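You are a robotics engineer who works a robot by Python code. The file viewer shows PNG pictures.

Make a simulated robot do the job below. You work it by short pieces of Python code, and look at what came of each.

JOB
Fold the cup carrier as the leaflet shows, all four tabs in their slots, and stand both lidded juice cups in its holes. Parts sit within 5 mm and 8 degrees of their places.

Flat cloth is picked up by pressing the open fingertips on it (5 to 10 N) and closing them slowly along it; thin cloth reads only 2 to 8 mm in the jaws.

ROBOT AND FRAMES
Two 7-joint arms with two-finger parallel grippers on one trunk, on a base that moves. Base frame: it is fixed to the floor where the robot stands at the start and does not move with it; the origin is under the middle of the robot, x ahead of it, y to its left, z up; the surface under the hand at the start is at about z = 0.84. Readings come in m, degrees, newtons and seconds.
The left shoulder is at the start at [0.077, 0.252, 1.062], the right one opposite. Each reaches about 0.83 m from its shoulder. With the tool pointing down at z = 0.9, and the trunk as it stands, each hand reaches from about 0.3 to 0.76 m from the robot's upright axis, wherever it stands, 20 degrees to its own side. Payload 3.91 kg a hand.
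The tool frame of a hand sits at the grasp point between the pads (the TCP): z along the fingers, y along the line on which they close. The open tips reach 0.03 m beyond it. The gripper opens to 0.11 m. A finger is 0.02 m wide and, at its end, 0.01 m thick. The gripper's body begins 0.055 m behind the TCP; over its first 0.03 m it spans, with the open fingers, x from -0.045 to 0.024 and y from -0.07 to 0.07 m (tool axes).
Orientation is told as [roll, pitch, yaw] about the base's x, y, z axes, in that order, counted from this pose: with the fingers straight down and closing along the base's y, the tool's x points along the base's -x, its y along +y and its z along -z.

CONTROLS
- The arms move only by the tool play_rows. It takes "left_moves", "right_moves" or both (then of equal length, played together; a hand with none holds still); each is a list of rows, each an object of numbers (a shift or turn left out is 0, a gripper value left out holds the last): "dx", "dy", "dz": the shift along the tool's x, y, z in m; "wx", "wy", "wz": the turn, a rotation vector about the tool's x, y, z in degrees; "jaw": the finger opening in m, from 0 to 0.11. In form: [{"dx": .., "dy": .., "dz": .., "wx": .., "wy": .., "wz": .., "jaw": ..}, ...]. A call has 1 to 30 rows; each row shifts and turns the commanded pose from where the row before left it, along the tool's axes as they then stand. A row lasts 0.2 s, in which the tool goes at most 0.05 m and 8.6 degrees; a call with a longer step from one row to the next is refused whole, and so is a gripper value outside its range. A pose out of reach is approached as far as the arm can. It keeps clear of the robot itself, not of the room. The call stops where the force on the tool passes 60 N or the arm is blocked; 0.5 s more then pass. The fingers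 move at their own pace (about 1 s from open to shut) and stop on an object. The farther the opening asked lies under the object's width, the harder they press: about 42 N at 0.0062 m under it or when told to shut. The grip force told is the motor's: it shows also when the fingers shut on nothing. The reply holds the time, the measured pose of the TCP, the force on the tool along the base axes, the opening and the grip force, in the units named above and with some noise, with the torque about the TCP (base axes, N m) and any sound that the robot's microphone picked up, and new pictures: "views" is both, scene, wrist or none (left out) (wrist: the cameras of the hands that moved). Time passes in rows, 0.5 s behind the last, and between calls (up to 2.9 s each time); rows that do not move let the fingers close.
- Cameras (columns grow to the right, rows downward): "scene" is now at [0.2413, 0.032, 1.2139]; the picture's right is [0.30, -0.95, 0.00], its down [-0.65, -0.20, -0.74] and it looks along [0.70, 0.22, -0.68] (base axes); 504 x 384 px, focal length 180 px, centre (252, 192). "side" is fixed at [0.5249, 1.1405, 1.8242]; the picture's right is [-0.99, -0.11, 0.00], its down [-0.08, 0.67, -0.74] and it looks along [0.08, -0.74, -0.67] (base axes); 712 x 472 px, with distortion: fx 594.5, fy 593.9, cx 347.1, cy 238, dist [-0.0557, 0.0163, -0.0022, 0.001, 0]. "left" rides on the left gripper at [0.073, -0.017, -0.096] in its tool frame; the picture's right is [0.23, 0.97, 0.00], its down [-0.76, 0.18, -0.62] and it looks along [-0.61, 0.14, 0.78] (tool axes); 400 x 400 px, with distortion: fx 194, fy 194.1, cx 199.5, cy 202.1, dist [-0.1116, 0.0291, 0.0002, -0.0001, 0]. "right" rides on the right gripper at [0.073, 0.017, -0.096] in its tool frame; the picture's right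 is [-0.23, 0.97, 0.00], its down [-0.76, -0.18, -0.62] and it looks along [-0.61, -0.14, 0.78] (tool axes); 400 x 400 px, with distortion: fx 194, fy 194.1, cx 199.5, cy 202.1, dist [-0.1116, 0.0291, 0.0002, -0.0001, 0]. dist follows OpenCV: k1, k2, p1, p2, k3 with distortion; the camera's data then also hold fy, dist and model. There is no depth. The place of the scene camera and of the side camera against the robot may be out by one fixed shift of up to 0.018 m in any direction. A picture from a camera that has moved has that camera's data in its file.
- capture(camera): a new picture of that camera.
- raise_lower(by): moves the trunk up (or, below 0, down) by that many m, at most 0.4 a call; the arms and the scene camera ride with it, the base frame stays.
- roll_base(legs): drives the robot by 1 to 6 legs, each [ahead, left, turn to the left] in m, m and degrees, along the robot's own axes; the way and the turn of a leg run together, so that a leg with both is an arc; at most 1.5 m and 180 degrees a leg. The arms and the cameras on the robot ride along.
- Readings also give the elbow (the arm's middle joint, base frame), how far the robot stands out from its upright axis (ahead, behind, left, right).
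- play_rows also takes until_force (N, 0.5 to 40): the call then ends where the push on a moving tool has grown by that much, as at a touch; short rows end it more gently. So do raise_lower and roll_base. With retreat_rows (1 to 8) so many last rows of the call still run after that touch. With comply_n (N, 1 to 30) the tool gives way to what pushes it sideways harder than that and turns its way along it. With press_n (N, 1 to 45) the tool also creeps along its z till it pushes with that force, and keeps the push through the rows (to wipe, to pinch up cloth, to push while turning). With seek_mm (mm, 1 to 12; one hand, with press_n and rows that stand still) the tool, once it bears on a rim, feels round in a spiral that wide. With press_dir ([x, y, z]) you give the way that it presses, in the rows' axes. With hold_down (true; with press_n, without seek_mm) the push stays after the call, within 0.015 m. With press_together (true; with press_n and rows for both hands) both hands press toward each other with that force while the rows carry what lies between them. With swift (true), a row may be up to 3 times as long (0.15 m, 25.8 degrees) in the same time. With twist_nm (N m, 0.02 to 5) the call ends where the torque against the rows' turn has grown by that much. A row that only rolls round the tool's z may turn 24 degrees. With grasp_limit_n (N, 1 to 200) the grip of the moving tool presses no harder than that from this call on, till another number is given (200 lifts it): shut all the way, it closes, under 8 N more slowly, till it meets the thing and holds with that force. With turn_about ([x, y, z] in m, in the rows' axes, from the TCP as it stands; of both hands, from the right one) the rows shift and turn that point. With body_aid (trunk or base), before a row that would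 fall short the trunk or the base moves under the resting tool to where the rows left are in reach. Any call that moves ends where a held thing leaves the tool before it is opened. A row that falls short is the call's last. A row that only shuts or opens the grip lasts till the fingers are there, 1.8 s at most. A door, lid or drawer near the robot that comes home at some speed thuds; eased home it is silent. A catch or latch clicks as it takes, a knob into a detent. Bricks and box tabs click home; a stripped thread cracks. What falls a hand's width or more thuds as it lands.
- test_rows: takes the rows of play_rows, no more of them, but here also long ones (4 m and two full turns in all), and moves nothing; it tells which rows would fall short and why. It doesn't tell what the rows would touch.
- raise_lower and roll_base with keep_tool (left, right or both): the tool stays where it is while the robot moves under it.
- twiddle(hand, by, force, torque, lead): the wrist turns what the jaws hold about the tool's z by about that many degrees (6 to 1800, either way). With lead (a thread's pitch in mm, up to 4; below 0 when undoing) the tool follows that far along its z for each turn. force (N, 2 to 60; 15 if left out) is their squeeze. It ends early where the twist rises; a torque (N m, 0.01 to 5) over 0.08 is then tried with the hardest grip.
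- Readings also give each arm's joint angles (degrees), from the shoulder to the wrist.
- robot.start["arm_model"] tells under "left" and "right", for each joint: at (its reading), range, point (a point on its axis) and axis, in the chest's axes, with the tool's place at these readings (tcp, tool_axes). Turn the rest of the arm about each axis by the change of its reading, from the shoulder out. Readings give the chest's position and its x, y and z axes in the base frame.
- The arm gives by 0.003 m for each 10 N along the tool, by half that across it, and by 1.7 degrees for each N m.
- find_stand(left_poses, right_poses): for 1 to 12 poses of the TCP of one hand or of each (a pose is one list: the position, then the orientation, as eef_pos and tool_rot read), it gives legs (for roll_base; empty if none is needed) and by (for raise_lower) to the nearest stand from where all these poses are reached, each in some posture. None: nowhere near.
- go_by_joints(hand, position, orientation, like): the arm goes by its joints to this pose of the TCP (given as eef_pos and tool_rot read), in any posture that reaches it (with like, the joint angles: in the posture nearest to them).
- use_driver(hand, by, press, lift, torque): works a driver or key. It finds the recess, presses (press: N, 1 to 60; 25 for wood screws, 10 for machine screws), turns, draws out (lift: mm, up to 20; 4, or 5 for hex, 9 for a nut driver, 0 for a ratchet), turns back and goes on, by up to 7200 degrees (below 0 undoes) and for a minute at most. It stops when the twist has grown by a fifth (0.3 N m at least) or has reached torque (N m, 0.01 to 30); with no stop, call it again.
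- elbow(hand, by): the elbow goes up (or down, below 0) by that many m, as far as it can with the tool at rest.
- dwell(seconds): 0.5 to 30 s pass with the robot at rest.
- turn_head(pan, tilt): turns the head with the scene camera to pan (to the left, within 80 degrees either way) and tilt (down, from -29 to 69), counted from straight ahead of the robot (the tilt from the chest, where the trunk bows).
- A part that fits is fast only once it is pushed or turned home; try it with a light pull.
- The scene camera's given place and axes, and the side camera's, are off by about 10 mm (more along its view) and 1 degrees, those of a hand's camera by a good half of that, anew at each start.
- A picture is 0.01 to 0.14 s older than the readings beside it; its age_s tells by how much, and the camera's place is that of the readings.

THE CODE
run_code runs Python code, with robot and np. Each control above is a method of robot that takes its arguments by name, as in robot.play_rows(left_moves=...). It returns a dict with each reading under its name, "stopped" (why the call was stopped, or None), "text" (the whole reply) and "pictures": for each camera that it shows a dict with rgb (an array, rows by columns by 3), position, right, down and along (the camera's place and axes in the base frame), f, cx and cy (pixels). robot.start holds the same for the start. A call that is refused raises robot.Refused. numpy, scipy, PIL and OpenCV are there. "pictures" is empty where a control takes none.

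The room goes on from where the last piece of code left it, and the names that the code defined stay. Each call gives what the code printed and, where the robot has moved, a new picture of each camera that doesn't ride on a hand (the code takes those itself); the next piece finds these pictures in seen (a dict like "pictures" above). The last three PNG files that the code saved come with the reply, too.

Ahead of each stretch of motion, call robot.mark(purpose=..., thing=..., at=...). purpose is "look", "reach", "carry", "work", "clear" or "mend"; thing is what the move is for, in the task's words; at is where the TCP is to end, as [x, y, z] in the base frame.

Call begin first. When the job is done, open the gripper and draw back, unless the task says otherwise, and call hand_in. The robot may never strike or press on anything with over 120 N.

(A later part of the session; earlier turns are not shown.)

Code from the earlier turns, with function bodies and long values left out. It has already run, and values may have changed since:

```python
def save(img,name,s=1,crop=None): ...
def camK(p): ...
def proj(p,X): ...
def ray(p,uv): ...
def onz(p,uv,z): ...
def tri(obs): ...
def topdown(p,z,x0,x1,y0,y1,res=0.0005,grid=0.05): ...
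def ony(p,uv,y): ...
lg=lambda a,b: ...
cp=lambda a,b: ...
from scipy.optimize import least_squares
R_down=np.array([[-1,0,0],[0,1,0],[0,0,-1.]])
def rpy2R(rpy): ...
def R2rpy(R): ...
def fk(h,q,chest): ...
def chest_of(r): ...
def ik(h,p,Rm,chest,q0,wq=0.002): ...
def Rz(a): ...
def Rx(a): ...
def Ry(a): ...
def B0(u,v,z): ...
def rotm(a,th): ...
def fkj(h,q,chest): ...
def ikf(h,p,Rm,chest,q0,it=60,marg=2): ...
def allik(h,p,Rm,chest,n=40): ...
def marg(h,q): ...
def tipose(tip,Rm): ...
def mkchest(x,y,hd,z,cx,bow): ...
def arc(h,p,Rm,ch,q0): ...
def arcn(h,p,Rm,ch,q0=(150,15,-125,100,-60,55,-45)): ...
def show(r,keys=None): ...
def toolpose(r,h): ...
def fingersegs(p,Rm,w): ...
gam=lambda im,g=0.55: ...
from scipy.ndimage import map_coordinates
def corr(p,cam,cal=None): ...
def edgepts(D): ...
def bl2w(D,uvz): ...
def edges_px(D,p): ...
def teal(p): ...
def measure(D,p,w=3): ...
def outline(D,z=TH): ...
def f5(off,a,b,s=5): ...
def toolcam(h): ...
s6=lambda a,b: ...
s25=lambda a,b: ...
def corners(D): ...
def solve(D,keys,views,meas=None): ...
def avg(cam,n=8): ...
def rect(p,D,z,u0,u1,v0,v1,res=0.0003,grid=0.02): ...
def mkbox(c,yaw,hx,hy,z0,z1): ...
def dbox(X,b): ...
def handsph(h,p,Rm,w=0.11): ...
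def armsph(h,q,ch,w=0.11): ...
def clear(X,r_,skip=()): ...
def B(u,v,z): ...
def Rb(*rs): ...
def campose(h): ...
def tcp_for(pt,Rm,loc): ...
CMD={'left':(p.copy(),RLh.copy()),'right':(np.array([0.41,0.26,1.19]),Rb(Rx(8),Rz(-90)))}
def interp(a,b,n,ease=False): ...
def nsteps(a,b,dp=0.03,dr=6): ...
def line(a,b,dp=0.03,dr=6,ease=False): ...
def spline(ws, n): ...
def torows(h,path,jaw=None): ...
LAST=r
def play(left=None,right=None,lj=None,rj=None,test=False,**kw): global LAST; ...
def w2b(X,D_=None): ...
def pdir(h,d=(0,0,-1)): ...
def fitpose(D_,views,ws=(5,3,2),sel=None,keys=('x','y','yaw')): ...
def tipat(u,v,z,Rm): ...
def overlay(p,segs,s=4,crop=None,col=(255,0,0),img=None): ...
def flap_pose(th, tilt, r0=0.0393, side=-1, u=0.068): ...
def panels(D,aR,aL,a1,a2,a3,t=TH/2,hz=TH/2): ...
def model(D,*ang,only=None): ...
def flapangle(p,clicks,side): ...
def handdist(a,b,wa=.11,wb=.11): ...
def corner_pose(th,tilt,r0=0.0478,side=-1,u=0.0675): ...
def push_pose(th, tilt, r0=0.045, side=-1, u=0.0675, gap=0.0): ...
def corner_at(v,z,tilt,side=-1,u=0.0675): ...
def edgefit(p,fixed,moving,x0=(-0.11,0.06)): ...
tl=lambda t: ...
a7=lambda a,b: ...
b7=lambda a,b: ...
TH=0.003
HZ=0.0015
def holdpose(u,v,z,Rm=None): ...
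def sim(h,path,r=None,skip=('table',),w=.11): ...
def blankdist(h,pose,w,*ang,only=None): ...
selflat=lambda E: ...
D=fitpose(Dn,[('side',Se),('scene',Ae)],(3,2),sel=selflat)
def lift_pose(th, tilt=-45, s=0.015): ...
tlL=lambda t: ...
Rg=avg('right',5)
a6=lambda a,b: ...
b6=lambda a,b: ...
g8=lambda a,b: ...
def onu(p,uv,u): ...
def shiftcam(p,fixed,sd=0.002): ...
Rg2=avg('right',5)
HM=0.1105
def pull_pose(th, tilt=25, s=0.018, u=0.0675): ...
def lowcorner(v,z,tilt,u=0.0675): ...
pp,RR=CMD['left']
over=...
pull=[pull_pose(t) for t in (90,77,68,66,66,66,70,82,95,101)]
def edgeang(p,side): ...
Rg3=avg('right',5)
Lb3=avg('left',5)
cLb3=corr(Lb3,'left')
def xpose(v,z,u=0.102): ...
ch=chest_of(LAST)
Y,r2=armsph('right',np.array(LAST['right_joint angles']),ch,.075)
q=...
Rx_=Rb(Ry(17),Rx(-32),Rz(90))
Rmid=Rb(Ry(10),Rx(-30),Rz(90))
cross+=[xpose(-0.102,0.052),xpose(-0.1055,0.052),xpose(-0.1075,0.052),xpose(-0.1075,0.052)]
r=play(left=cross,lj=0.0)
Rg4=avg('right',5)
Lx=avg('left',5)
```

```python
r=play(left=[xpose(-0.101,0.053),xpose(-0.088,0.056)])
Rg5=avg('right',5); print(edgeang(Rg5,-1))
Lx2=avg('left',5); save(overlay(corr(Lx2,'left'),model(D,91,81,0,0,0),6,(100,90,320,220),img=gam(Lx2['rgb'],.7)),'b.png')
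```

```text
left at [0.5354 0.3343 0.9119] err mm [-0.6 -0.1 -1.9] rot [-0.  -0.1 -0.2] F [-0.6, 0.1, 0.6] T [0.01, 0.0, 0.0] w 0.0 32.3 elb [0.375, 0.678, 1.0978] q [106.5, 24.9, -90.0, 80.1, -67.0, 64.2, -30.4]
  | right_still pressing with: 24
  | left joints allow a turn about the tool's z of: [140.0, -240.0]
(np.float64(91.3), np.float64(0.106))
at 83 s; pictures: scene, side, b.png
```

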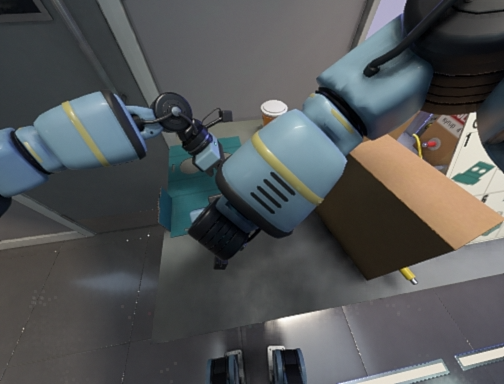

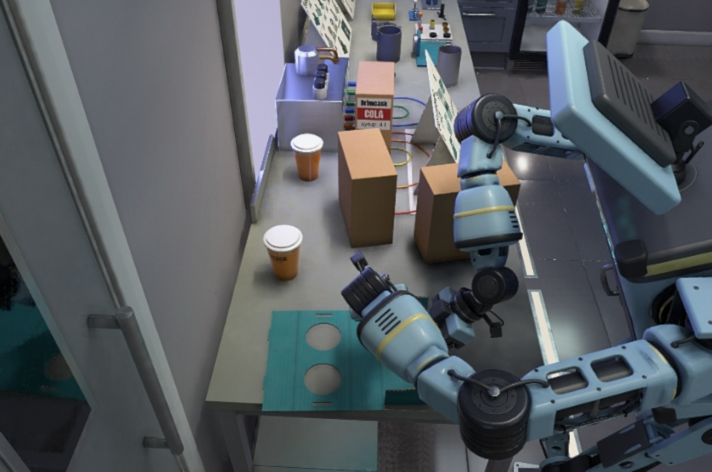

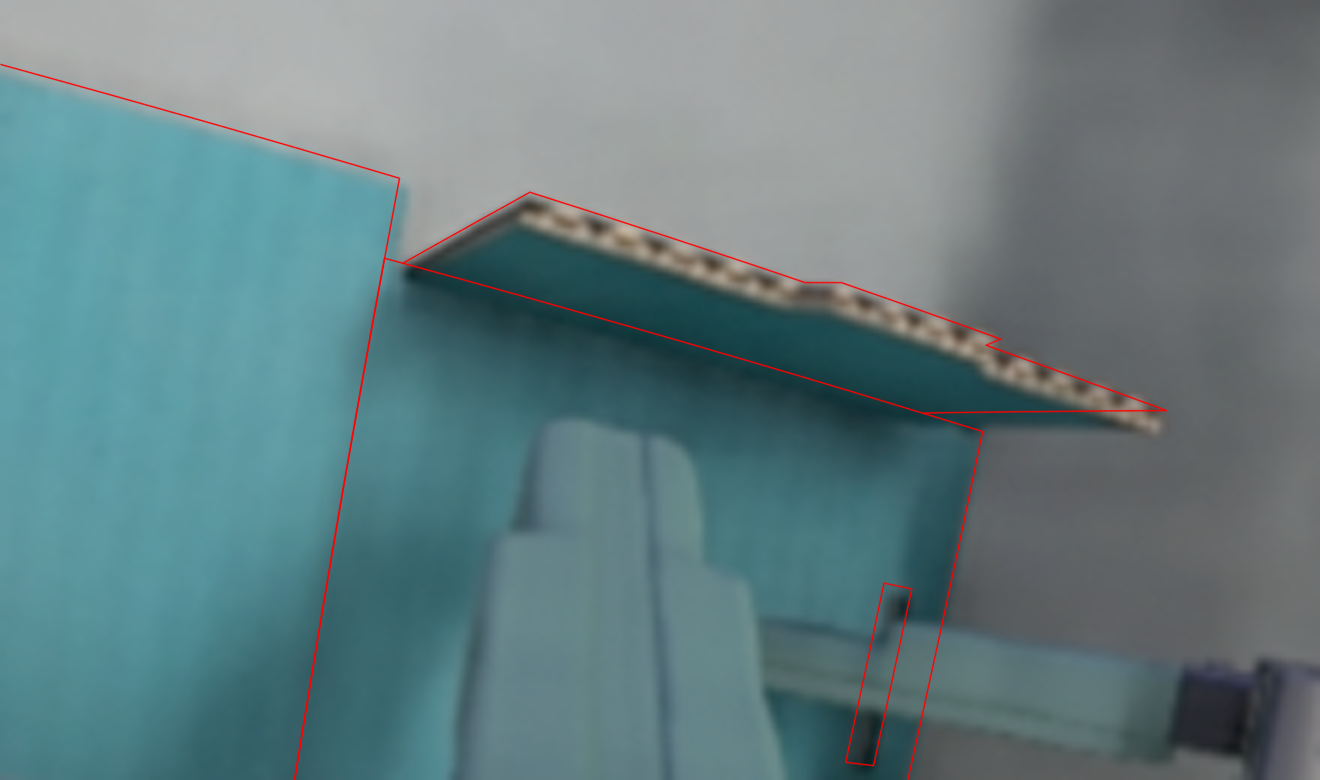

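```python
def colpos(p,rows=range(206,221)):
    f=p['f32']; out=[]
    for y in rows:
        sig=(f[y,318:348,2]-f[y,318:348,0]); m=(sig[:4].mean()+sig[-4:].mean())/2; k=np.where((sig[:-1]<m)&(sig[1:]>=m))[0]
        if len(k): k=k[-1]; out.append(318+k+(m-sig[k])/(sig[k+1]-sig[k]))
    return np.median(out)
c1,c2=colpos(Rg),colpos(Rg2); vleft=lambda p:0.1131+(colpos(p)-c1)*(0.1062-0.1131)/(c2-c1)
print(c1,c2,vleft(Rg5))
Rm1=Rb(Ry(9),Rx(-34),Rz(90))
ret=spline([CMD['left'],(tcp_for(B(0.097,0.02,0.075),Rm1,(0.01,0,0.03)),Rm1),corner_at(0.10,0.092,-40,1,0.095),corner_at(0.135,0.076,-45,1,0.095),corner_at(0.134,0.055,-45,1,0.095),corner_at(0.122,0.052,-45,1,0.095)],13)
ret+=[corner_at(v,0.052,-45,1,0.095) for v in (0.118,0.1155,0.1148,0.1148)]
print(np.round([handdist(a,CMD['right'],.0,.075) for a in ret],3))
print(np.round([blankdist('left',b,.0,90,81,0,0,0,only=('L',)) for b in ret],3))
robot.mark(purpose="mend",thing="cup carrier's left end flap: set upright",at=ret[-1][0].tolist())
r=play(left=ret)
Rg6=avg('right',5); print('left tab v',vleft(Rg6),edgeang(Rg6,-1))
Lb4=avg('left',5); cLb4=corr(Lb4,'left')
save(overlay(cLb4,model(D,91,91,0,0,0,only=('L','base','back')),5,(100,80,370,240),img=gam(Lb4['rgb'],.7)),'b.png')
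```

```text
331.3327207863331 326.4881754517555 0.11981599862733738
[0.032 0.029 0.032 0.042 0.05  0.06  0.065 0.072 0.083 0.098 0.115 0.12  0.106 0.102 0.1   0.1   0.1  ]
[ 0.1    0.085  0.072  0.062  0.058  0.058  0.048  0.034  0.023  0.019  0.021  0.017  0.006  0.002  0.    -0.    -0.   ]
left at [0.4935 0.5378 0.9033] err mm [-3.2  0.  -1.4] rot [0.2 0.  0.3] F [-0.3, 0.1, 0.5] T [0.0, -0.02, 0.03] w 0.0 32.4 elb [0.2331, 0.8519, 1.0965] q [97.2, 63.3, -85.4, 104.0, -64.0, 49.8, -57.1]
  | right_still pressing with: 24
  | left joints allow a turn about the tool's z of: [120.0, -260.0]
left tab v 0.11045689265223958 (np.float64(91.2), np.float64(0.106))
at 87 s; pictures: scene, side, b.png
```

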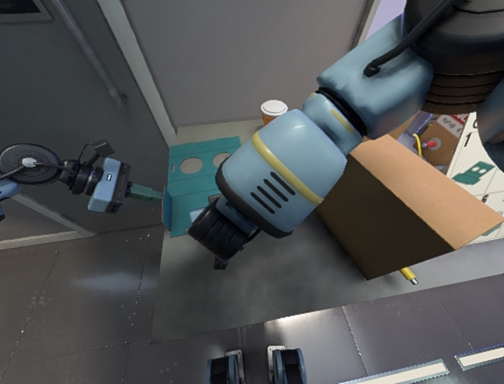

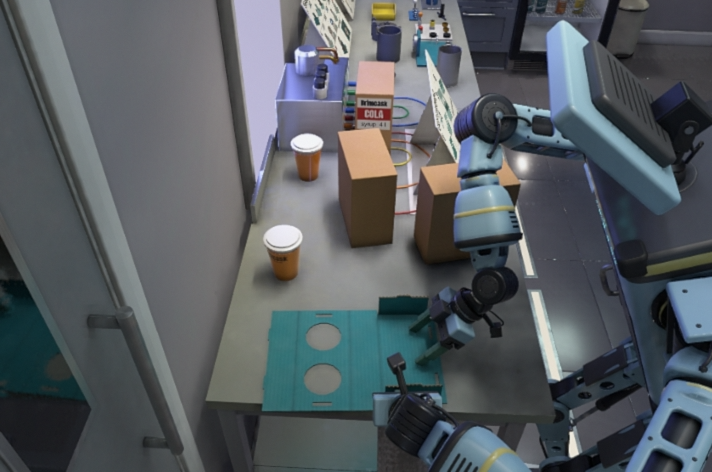

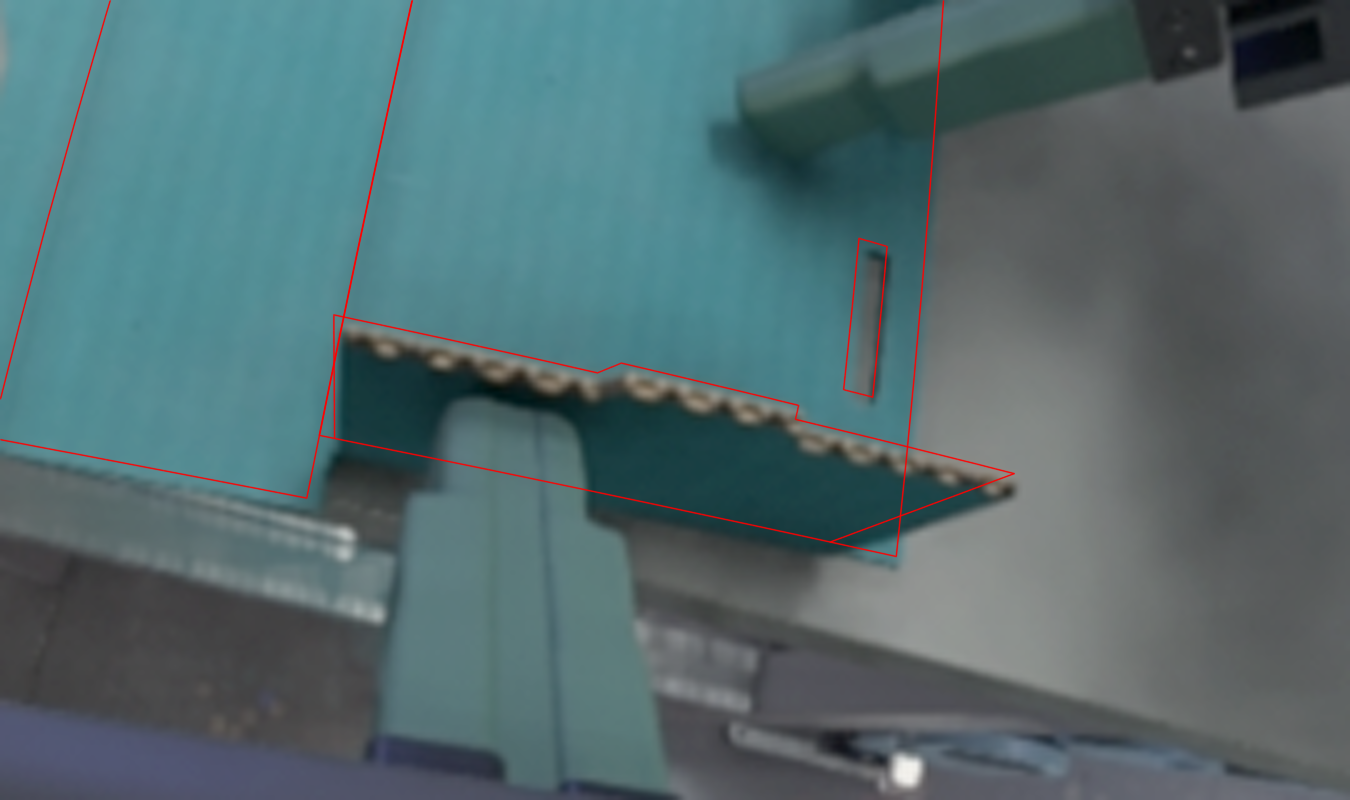

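```python
D['y']+=0.0012
U1=0.1218; LB=0.060; LT=0.110
FPTS=np.array([(x,y,z) for x in(-.01,.01) for y in(-.0095,.0095) for z in np.arange(0.003,0.0301,0.001)]+[(x,y,z) for x in(-.01,.01) for y in(-.016,.016) for z in np.arange(-0.055,0.0031,0.001)])
def rod_pose(a1,a2,r_,vtip,tilt=55,gap=0.0):
    """closed left fingers touching the top panel's outer face, r_ from its crease; vtip: v of the tip's middle"""
    Rl=Rx(-tilt)@Rz(90)@R_down
    h2=np.array([U1,0,HZ])+LB*np.array([np.cos(np.radians(a1)),0,np.sin(np.radians(a1))])
    a=np.radians(a1+a2); e=np.array([np.cos(a),0,np.sin(a)]); n=np.array([np.sin(a),0,-np.cos(a)])
    Q=(FPTS-[0,0,0.03])@Rl.T; Q=Q[Q[:,1]+vtip<=D['Ww']]; d=Q@n; k=np.exp(-(d-d.min())/0.001); c=(Q*k[:,None]).sum(0)/k.sum()
    tip=h2+e*(r_-c@e)+n*(TH/2+gap-d.min()); tip[1]=vtip
    Rm=Rz(D['yaw'])@Rl; return (B(*tip)-0.03*Rm[:,2],Rm)
g=rod_pose(0,0,0.087,0.1235,gap=0.004); print('start: upper tip corner',w2b(g[0]+g[1]@np.array([.01,0,.03])))
app=spline([CMD['left'],corner_at(0.135,0.053,-46,1,0.105),corner_at(0.145,0.03,-52,1,0.21),corner_at(0.138,0.004,-55,1,0.268)],10)
sim('left',app+[g]); play(left=app+[g],test=True)
seq=[(0,0,.087,.1235),(3,1,.087,.122),(7,3,.087,.118),(13,6,.087,.111),(22,10,.087,.105),(32,14,.087,.101),(43,17,.087,.1),(54,19,.087,.1),(65,20,.087,.1),(76,20,.087,.1),(85,21,.087,.1),(90,25,.087,.098),(90,33,.0875,.095),(90,41,.088,.092),(90,48,.088,.088)]
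sweep=[rod_pose(*s) for s in seq]
sim('left',sweep)
for s,p_ in zip(seq,sweep): print(s,w2b(p_[0]+p_[1]@np.array([.01,0,.03])).round(3),round(handdist(p_,CMD['right'],0,.075),3),round(blankdist('right',CMD['right'],.075,90,90,s[0],s[1],0,only=('top','front')),3))
print([(a,round(blankdist('right',CMD['right'],.075,90,90,90,a,0,only=('top','front')),3)) for a in (50,55,60,65,70)])
```

```text
start: upper tip corner [ 0.2688  0.1178 -0.008 ]
left min clear 0.114 handle row 9 all ok True min margin 22 end q [  94.   26.  -77.   24.  -44.   76. -100.] elb [0.36 0.68 1.04]
every row is in reach
left min clear 0.107 handle row 2 all ok True min margin 20 end q [101.  67. -82. 113. -55.  47. -55.] elb [0.22 0.86 1.11]
(0, 0, 0.087, 0.1235) [ 0.269  0.118 -0.004] 0.223 0.127
(3, 1, 0.087, 0.122) [0.274 0.116 0.004] 0.227 0.126
(7, 3, 0.087, 0.118) [0.276 0.112 0.014] 0.228 0.126
(13, 6, 0.087, 0.111) [0.273 0.105 0.029] 0.224 0.124
(22, 10, 0.087, 0.105) [0.268 0.099 0.052] 0.22 0.122
(32, 14, 0.087, 0.101) [0.251 0.095 0.075] 0.205 0.118
(43, 17, 0.087, 0.1) [0.227 0.094 0.097] 0.19 0.112
(54, 19, 0.087, 0.1) [0.2   0.094 0.114] 0.175 0.105
(65, 20, 0.087, 0.1) [0.172 0.094 0.124] 0.15 0.098
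(76, 20, 0.087, 0.1) [0.145 0.094 0.131] 0.126 0.089
(85, 21, 0.087, 0.1) [0.115 0.094 0.157] 0.109 0.08
(90, 25, 0.087, 0.098) [0.097 0.092 0.156] 0.094 0.063
(90, 33, 0.0875, 0.095) [0.086 0.089 0.151] 0.082 0.051
(90, 41, 0.088, 0.092) [0.075 0.086 0.145] 0.071 0.036
(90, 48, 0.088, 0.088) [0.067 0.082 0.137] 0.061 0.017
[(50, np.float64(0.012)), (55, np.float64(-0.001)), (60, np.float64(-0.013)), (65, np.float64(-0.019)), (70, np.float64(-0.017))]
at 87 s; pictures: scene, side
```

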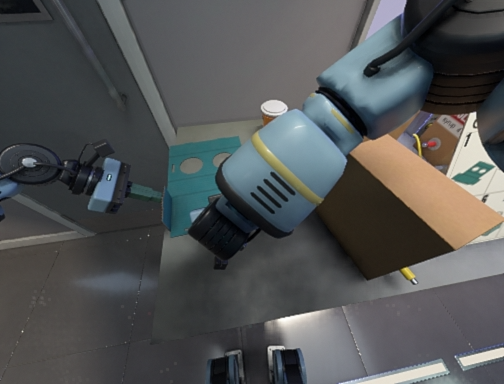

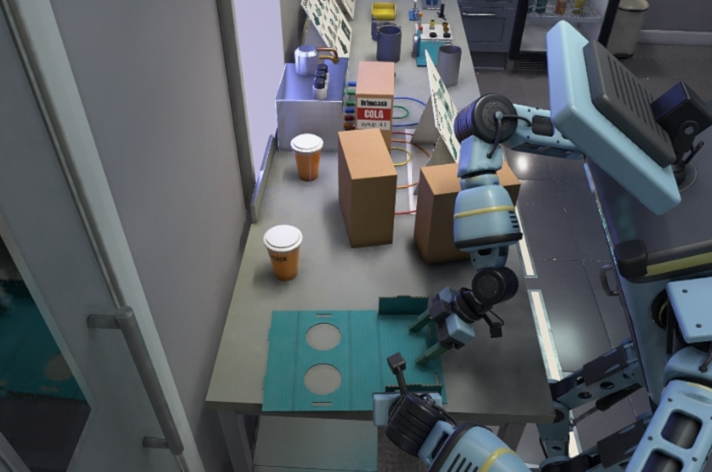

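```python
def rod_pose(a1,a2,r_,vtip,tilt=55,gap=0.0):
    Rl=Rx(-tilt)@Rz(90)@R_down
    h2=np.array([U1,0,HZ])+LB*np.array([np.cos(np.radians(a1)),0,np.sin(np.radians(a1))])
    a=np.radians(a1+a2); e=np.array([np.cos(a),0,np.sin(a)]); n=np.array([np.sin(a),0,-np.cos(a)])
    Q=(FPTS-[0,0,0.03])@Rl.T; Q=Q[Q[:,1]+vtip<=D['Ww']]; d=Q@n; k=np.exp(-(d-d.min())/0.008); c=(Q*k[:,None]).sum(0)/k.sum()
    tip=h2+e*(r_-c@e)+n*(TH/2+gap-d.min()); tip[1]=vtip
    Rm=Rz(D['yaw'])@Rl; return (B(*tip)-0.03*Rm[:,2],Rm)
app=spline([CMD['left'],corner_at(0.135,0.053,-46,1,0.105),corner_at(0.145,0.03,-52,1,0.20),corner_at(0.137,0.002,-55,1,0.265)],10)
robot.mark(purpose="reach",thing="cup carrier's back wall and top",at=app[-1][0].tolist())
r=play(left=app)
Lh=avg('left',5); Rh=avg('right',5); print('left tab v',vleft(Rh),edgeang(Rh,-1))
dl=fitpose(D,[('left',Lh)],(4,2),sel=lambda E:E[:,0]>0.125,keys=('x','y','zt')); pp,RR=campose('left'); print(w2b(pp+RR@np.array([.01,0,.03]),dl))
edge=[B(u,0.134-0.066*u-0.0055,0) for u in (0,0.45)]
save(overlay(corr(Lh,'left'),model(dl,90,90,0,0,0)+[edge],3,img=gam(Lh['rgb'],.7)),'left.png')
save(gam(Lh['rgb'],.6),'left2.png',3)
```

```text
left at [0.6614 0.5848 0.8496] err mm [-0.8  0.   0.1] rot [ 0.  -0.1 -0.1] F [-0.2, -0.1, -0.6] T [-0.01, -0.03, 0.01] w 0.0 32.7 elb [0.3483, 0.7044, 1.0412] q [93.8, 30.2, -75.4, 30.2, -45.4, 76.1, -98.3]
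  | right_still pressing with: 24
  | left joints allow a turn about the tool's z of: [70.0, -280.0]
left tab v 0.11031165313236395 (np.float64(91.4), np.float64(0.1072))
[50] rms 0.34 {'x': 0.4213, 'y': 0.3849, 'zt': 0.8361}
[0.2637 0.1371 0.0044]
at 89 s; pictures: scene, side, left.png, left2.png
```

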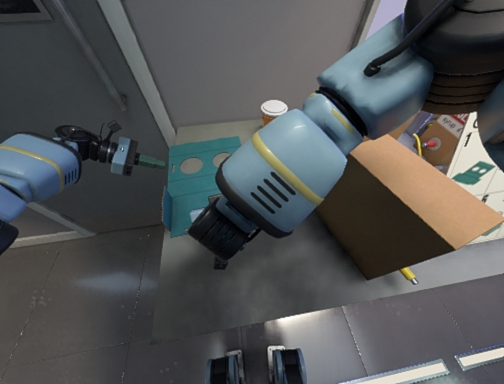

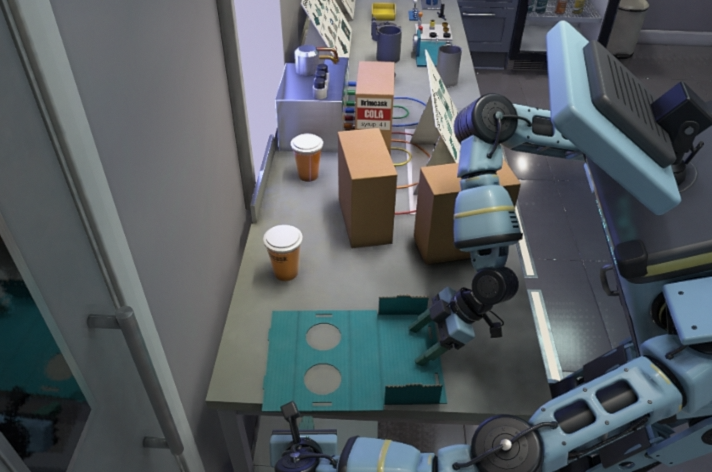

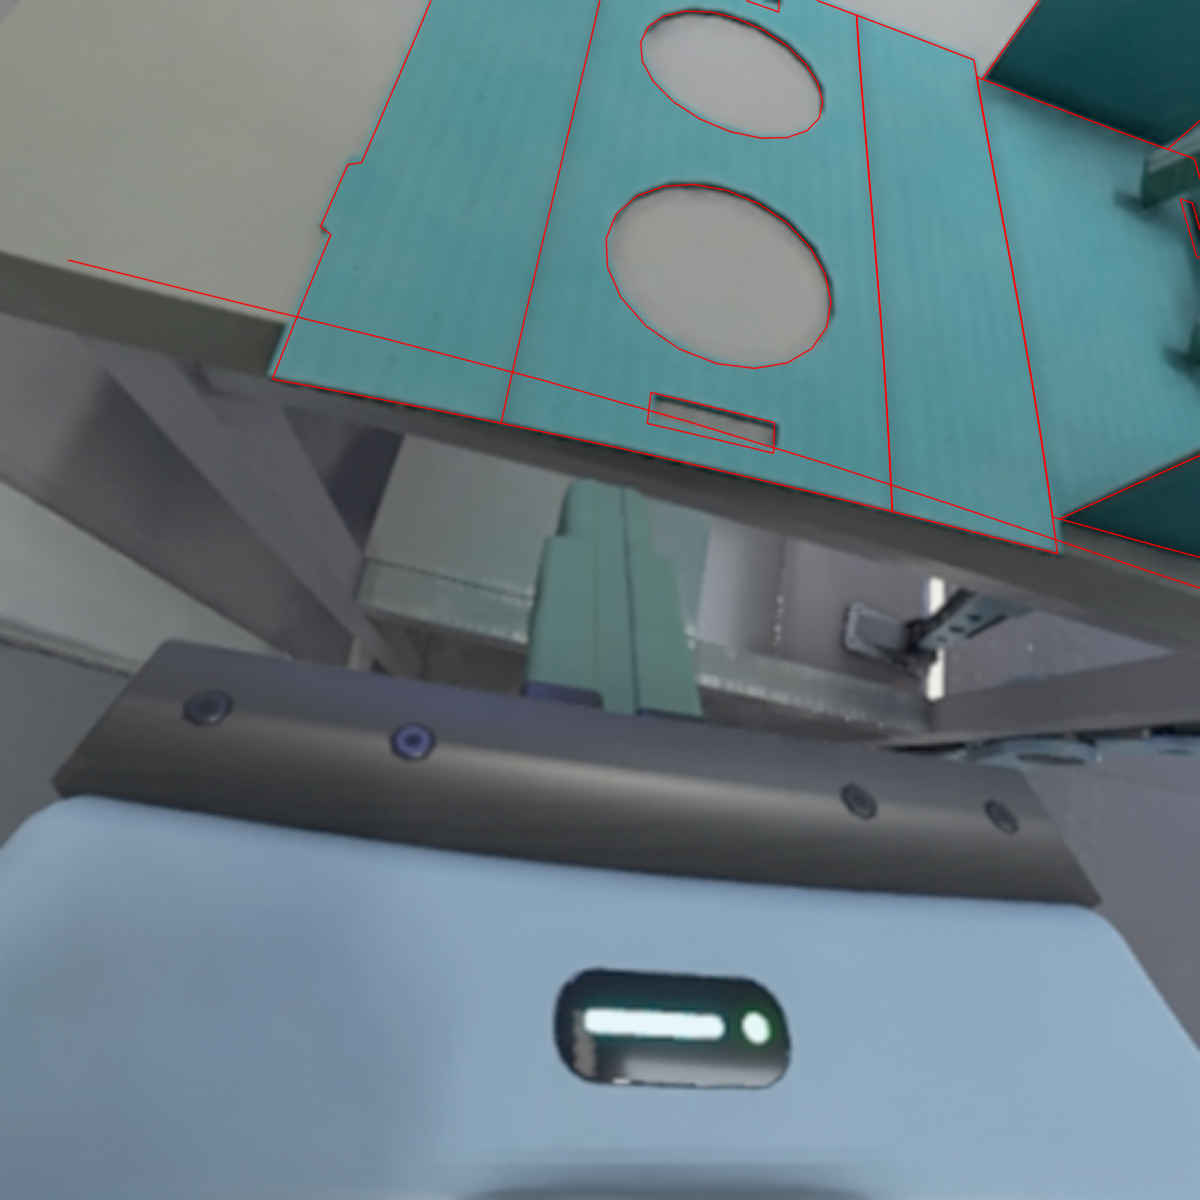

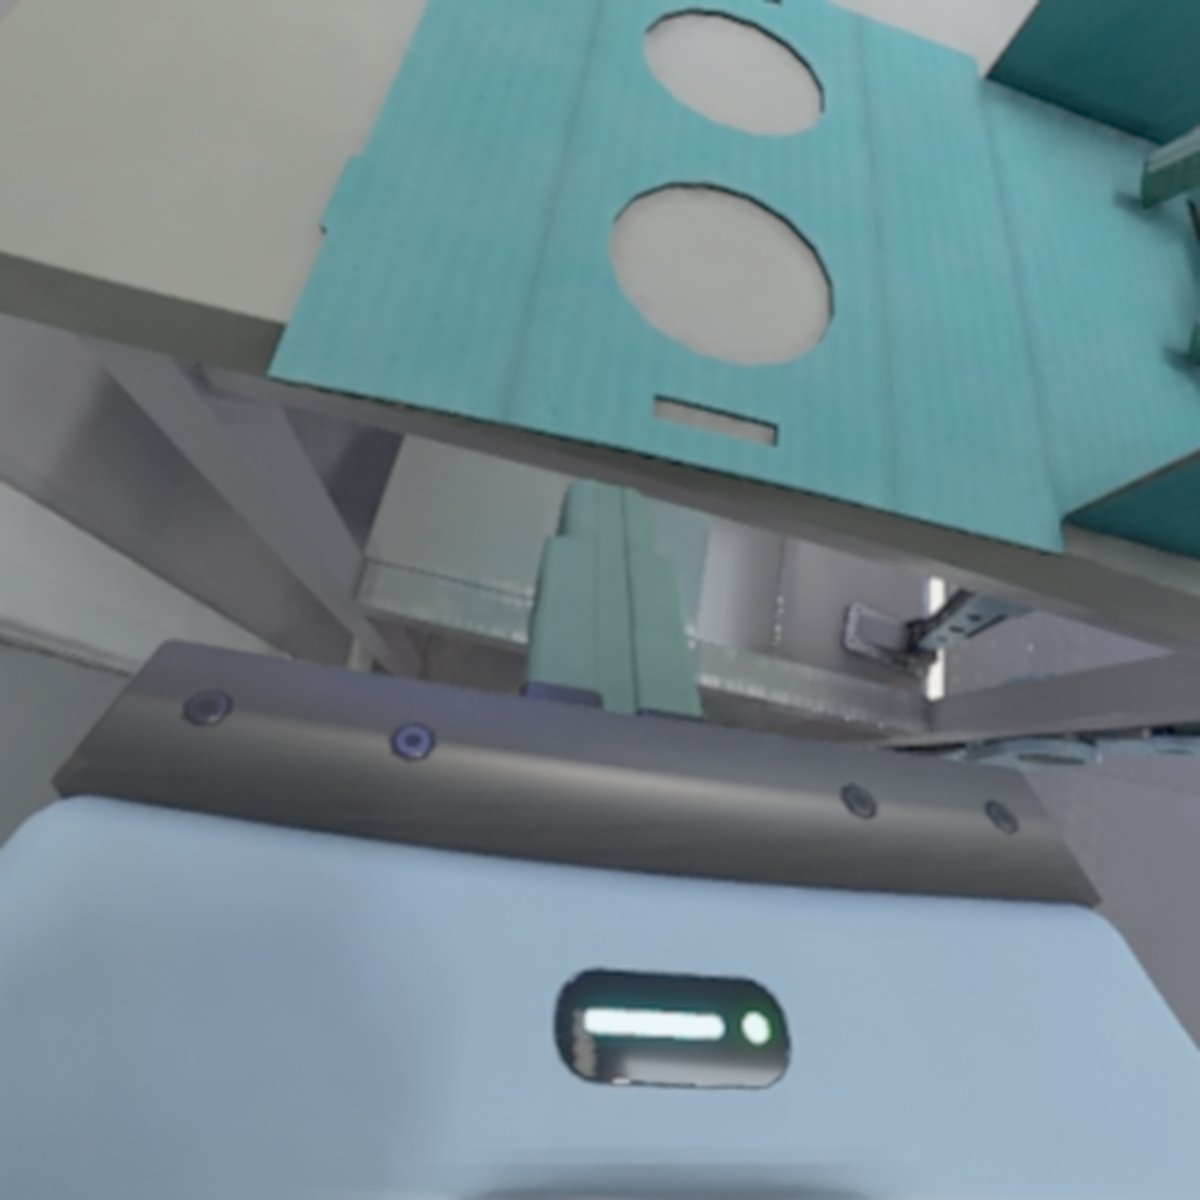

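```python
ins=[corner_at(0.134,-0.007,-55,1,0.265),corner_at(0.126,-0.0115,-55,1,0.265),corner_at(0.119,-0.011,-55,1,0.265)]
seq=[(0,0,.083,.1245),(3,1,.083,.123),(7,3,.083,.119),(13,6,.083,.112),(21,9,.084,.106),(30,13,.085,.102)]
sweep=[rod_pose(*s) for s in seq]
for s,p_ in zip(seq,sweep): print(s,w2b(p_[0]+p_[1]@np.array([.01,0,.03])).round(4))
robot.mark(purpose="work",thing="cup carrier's back wall: fold up",at=rod_pose(90,25,.087,.098)[0].tolist())
r=play(left=ins+sweep); print(r['right_force'])
Li=avg('left',3); Si=avg('side',3); Ri=avg('right',3)
save(overlay(corr(Li,'left'),model(D,90,90,30,13,0),2.5,img=gam(Li['rgb'],.7)),'left.png')
save(overlay(corr(Si,'side'),model(D,90,90,30,13,0),5,(245,240,475,450)),'side.png')
```

```text
(0, 0, 0.083, 0.1245) [ 0.2648  0.1188 -0.0034]
(3, 1, 0.083, 0.123) [0.2656 0.1173 0.0037]
(7, 3, 0.083, 0.119) [0.266  0.1133 0.0131]
(13, 6, 0.083, 0.112) [0.2649 0.1063 0.0273]
(21, 9, 0.084, 0.106) [0.263  0.1003 0.0446]
(30, 13, 0.085, 0.102) [0.2534 0.0963 0.0693]
left at [0.6532 0.546  0.9167] err mm [-2.6  3.  -0.1] rot [ 0.2 -0.1  0. ] F [-1.4, 3.8, -1.5] T [0.06, -0.03, -0.04] w 0.0 32.1 elb [0.3366, 0.7474, 1.073] q [99.1, 38.4, -79.3, 53.2, -45.7, 67.6, -83.3]
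  | right_still pressing with: 24
  | left joints allow a turn about the tool's z of: [90.0, -280.0]
[2.0, -3.4, 25.7]
at 92 s; pictures: scene, side, left.png, side.png
```

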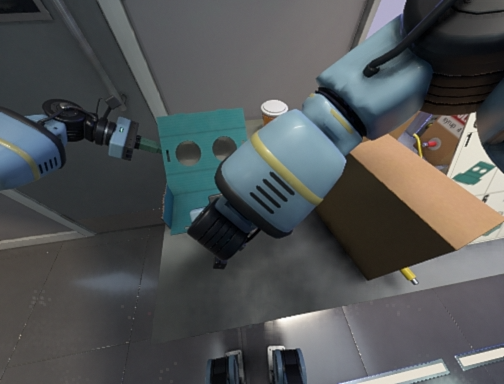

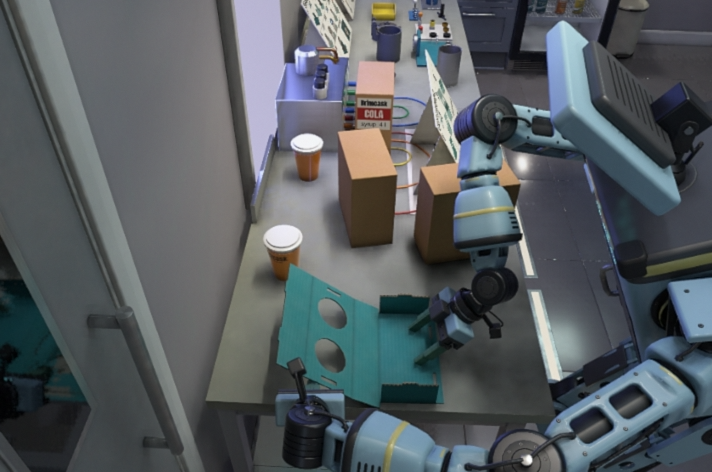

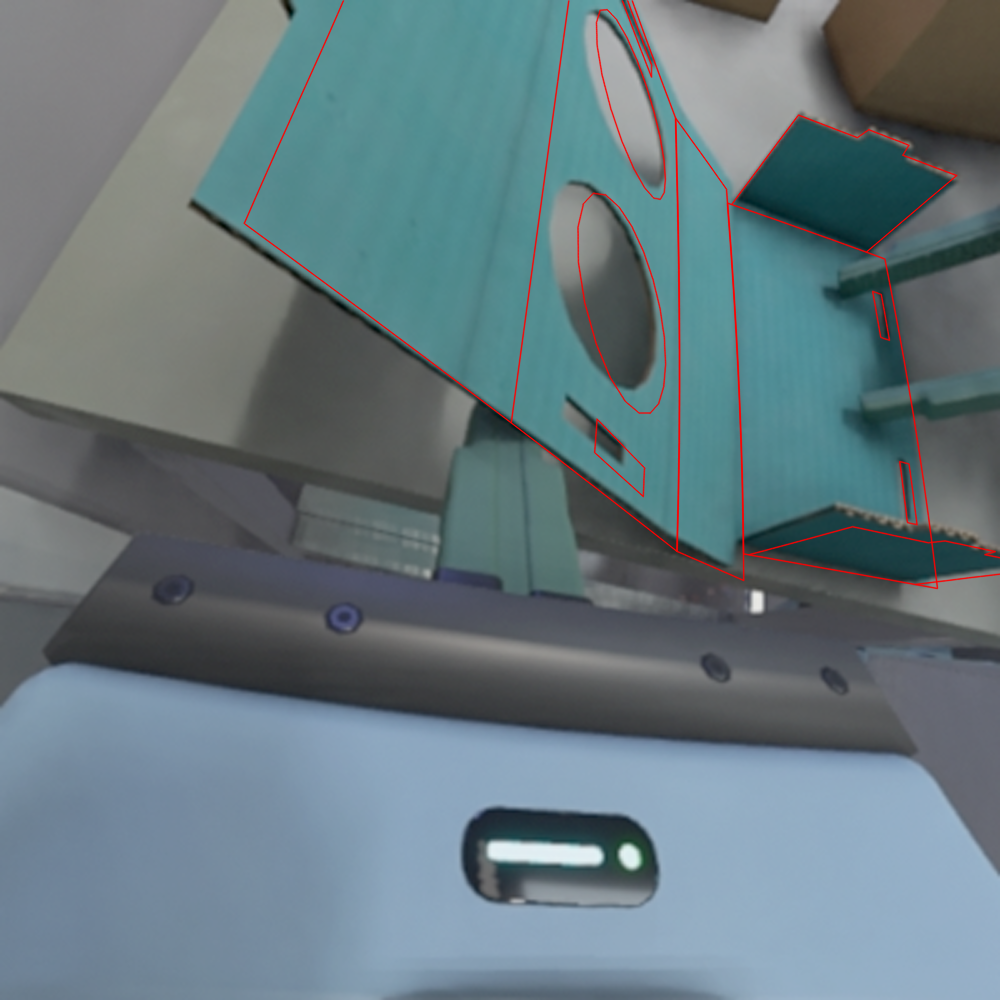

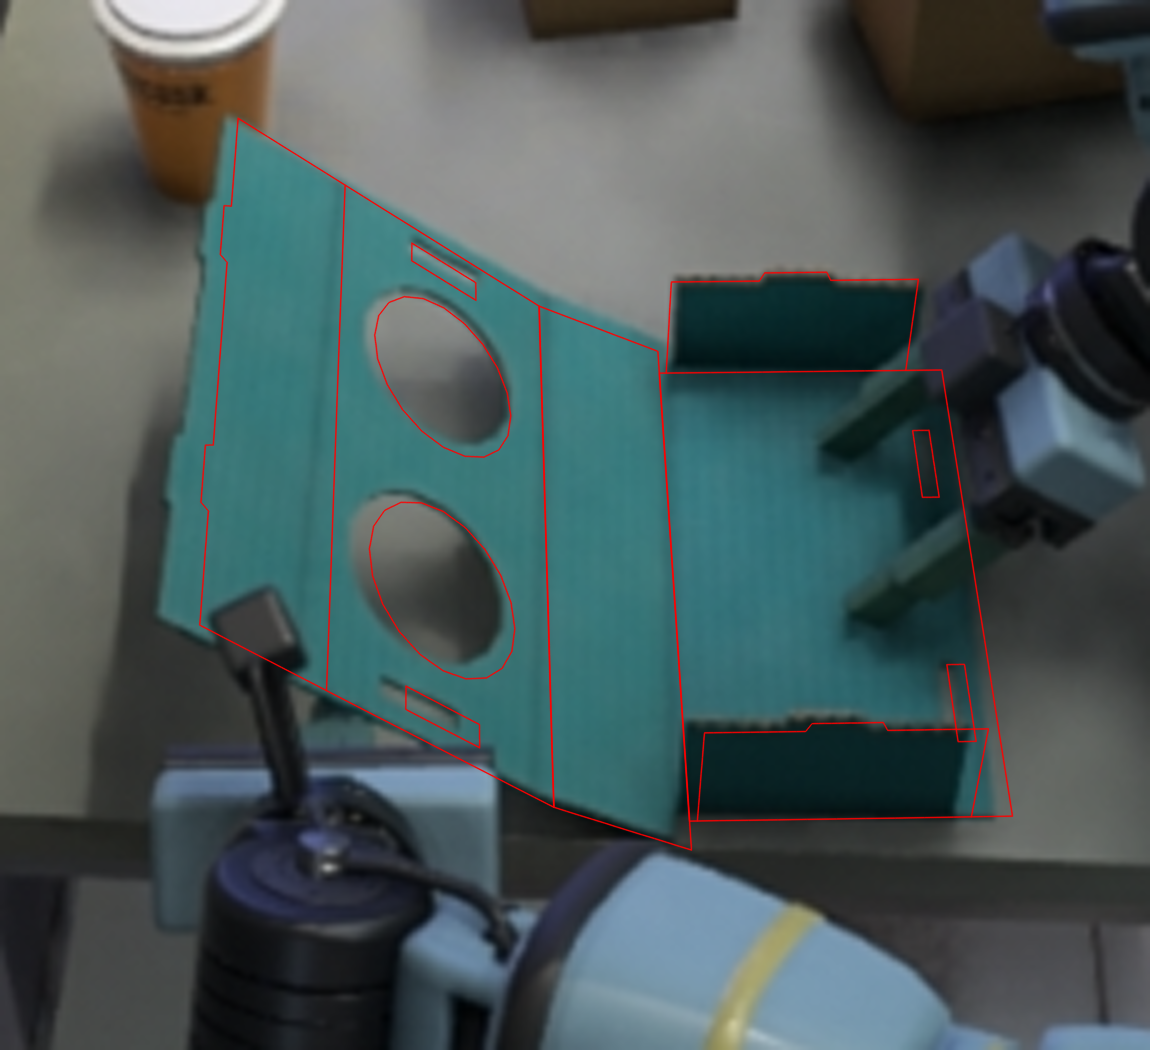

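```python
D['Lb']=U1; D['u2']=U1+LB; D['u3']=U1+LB+LT; D['u4']=0.3495
def npt(D,ang,name):
    pa=panels(D,*ang); W=dict(base=pa['base'][0],R=pa['R'][0],L=pa['L'][0],back=pa['back'][0],top=pa['top'][0],front=pa['front'][0])
    k,i=name; return np.array(W[k][i],float)
def fitall(D_,ang,obs,free=(2,3,4),sd=0.0012,pose=True):
    ang=np.array(ang,float); nv=len(obs)
    def un(x):
        d=dict(D_); 
        if pose: d.update(x=x[0],y=x[1],yaw=x[2])
        a=ang.copy(); a[list(free)]=x[3:3+len(free)]; return d,a,x[3+len(free):].reshape(nv,3)
    def f(x):
        d,a,sh=un(x); res=[sh.ravel()/sd,(x[:3]-[D_['x'],D_['y'],D_['yaw']])/[.02,.02,10]]
        for (p_,cl),s in zip(obs,sh):
            q=dict(p_); q['position']=p_['position']+s
            for nm,uv in cl.items(): res.append((proj(q,bl2w(d,npt(d,a,nm)))-uv)/0.7)
        return np.concatenate(res)
    s=least_squares(f,np.r_[D_['x'],D_['y'],D_['yaw'],ang[list(free)],np.zeros(3*nv)],x_scale='jac'); d,a,sh=un(s.x)
    print({k:round(d[k],4) for k in('x','y','yaw')},a.round(1),'res',(s.fun[3*nv+3:]*.7).round(1)); return d,a
s5=lambda a,b:f5((245,240),a,b,5)
obs=[(corr(Si,'side'),{('front',1):s5(227,116),('front',10):s5(157,614),('back',0):s5(662,345),('back',3):s5(671,835),('base',1):s5(994,813),('R',1):s5(923,279),('R',6):s5(674,277),('L',6):s5(685,721)}),
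     (corr(Li,'left'),{('front',10):s25(191,204),('back',3):s25(728,564),('back',0):s25(731,192),('R',1):s25(958,178),('R',6):s25(798,115),('L',6):s25(836,506),('base',0):s25(884,260)})]
D,ang=fitall(D,(91,91,30,10,0),obs)
pp,RR=CMD['left']; print(w2b(pp+RR@np.array([.01,0,.03])), w2b(CMD['right'][0]+CMD['right'][1]@np.array([.01,0,.03])))
```

```text
{'x': np.float64(0.423), 'y': np.float64(0.3845), 'yaw': np.float64(5.074)} [91.  91.  29.4  8.4  0.9] res [-0.4  0.  -0.2  0.   0.5 -0.5  0.3  0.5 -0.1  0.5 -0.   0.1  0.3 -0.4 -0.1 -0.5  0.1 -0.1  0.8  1.  -0.6 -2.1 -0.5  0.3  0.5 -0.5 -0.9  0.4  0.5  0.2]
[0.2472 0.1069 0.0693] [ 0.0406 -0.0186  0.0039]
at 92 s; pictures: none, as the robot has not moved
```

```python
seq=[(36,10,.083,.1125),(45,13,.083,.1125),(55,15,.084,.112),(64,17,.085,.110),(72,18,.086,.106),(80,19,.087,.102),(86,21,.087,.099),(89,25,.087,.097),(90,30,.0875,.096),(90,35,.088,.095)]
sweep=[rod_pose(*s) for s in seq]
for s,p_ in zip(seq,sweep): print(s,w2b(p_[0]+p_[1]@np.array([.01,0,.03])).round(4))
r=play(left=sweep+[sweep[-1]]*2); print(r['right_force'])
Lj=avg('left',3); Sj=avg('side',3); Rj=avg('right',3)
save(overlay(corr(Lj,'left'),model(D,91,91,90,35,0),2.5,img=gam(Lj['rgb'],.7)),'left.png')
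save(overlay(corr(Sj,'side'),model(D,91,91,90,35,0),5,(300,200,500,440)),'side.png')
save(overlay(corr(Rj,'right'),model(D,91,91,90,35,0),3.5,(0,60,400,290),img=gam(Rj['rgb'],.7)),'right.png')
```

```text
(36, 10, 0.083, 0.1125) [0.2402 0.1068 0.0851]
(45, 13, 0.083, 0.1125) [0.2215 0.1068 0.1055]
(55, 15, 0.084, 0.112) [0.1983 0.1063 0.1237]
(64, 17, 0.085, 0.11) [0.1741 0.1043 0.1361]
(72, 18, 0.086, 0.106) [0.1578 0.1003 0.1421]
(80, 19, 0.087, 0.102) [0.1338 0.0963 0.1458]
(86, 21, 0.087, 0.099) [0.116  0.0933 0.1466]
(89, 25, 0.087, 0.097) [0.1037 0.0913 0.1459]
(90, 30, 0.0875, 0.096) [0.0944 0.0903 0.1448]
(90, 35, 0.088, 0.095) [0.0875 0.0893 0.1431]
left at [0.4988 0.5132 0.9904] err mm [-0.7  1.9 -0.2] rot [ 0.3 -0.3  0.5] F [2.7, 1.7, 0.0] T [0.06, -0.07, 0.03] w 0.0 32.6 elb [0.2357, 0.8518, 1.112] q [102.4, 63.7, -81.2, 105.7, -52.3, 51.6, -59.2]
  | left_mean force: [2.93, 2.34, -0.1]
  | right_mean force: [0.85, -4.54, 22.64]
  | right_still pressing with: 24
  | left joints allow a turn about the tool's z of: [120.0, -270.0]
[-0.3, -4.2, 23.0]
at 94 s; pictures: scene, side, left.png, side.png, right.png
```

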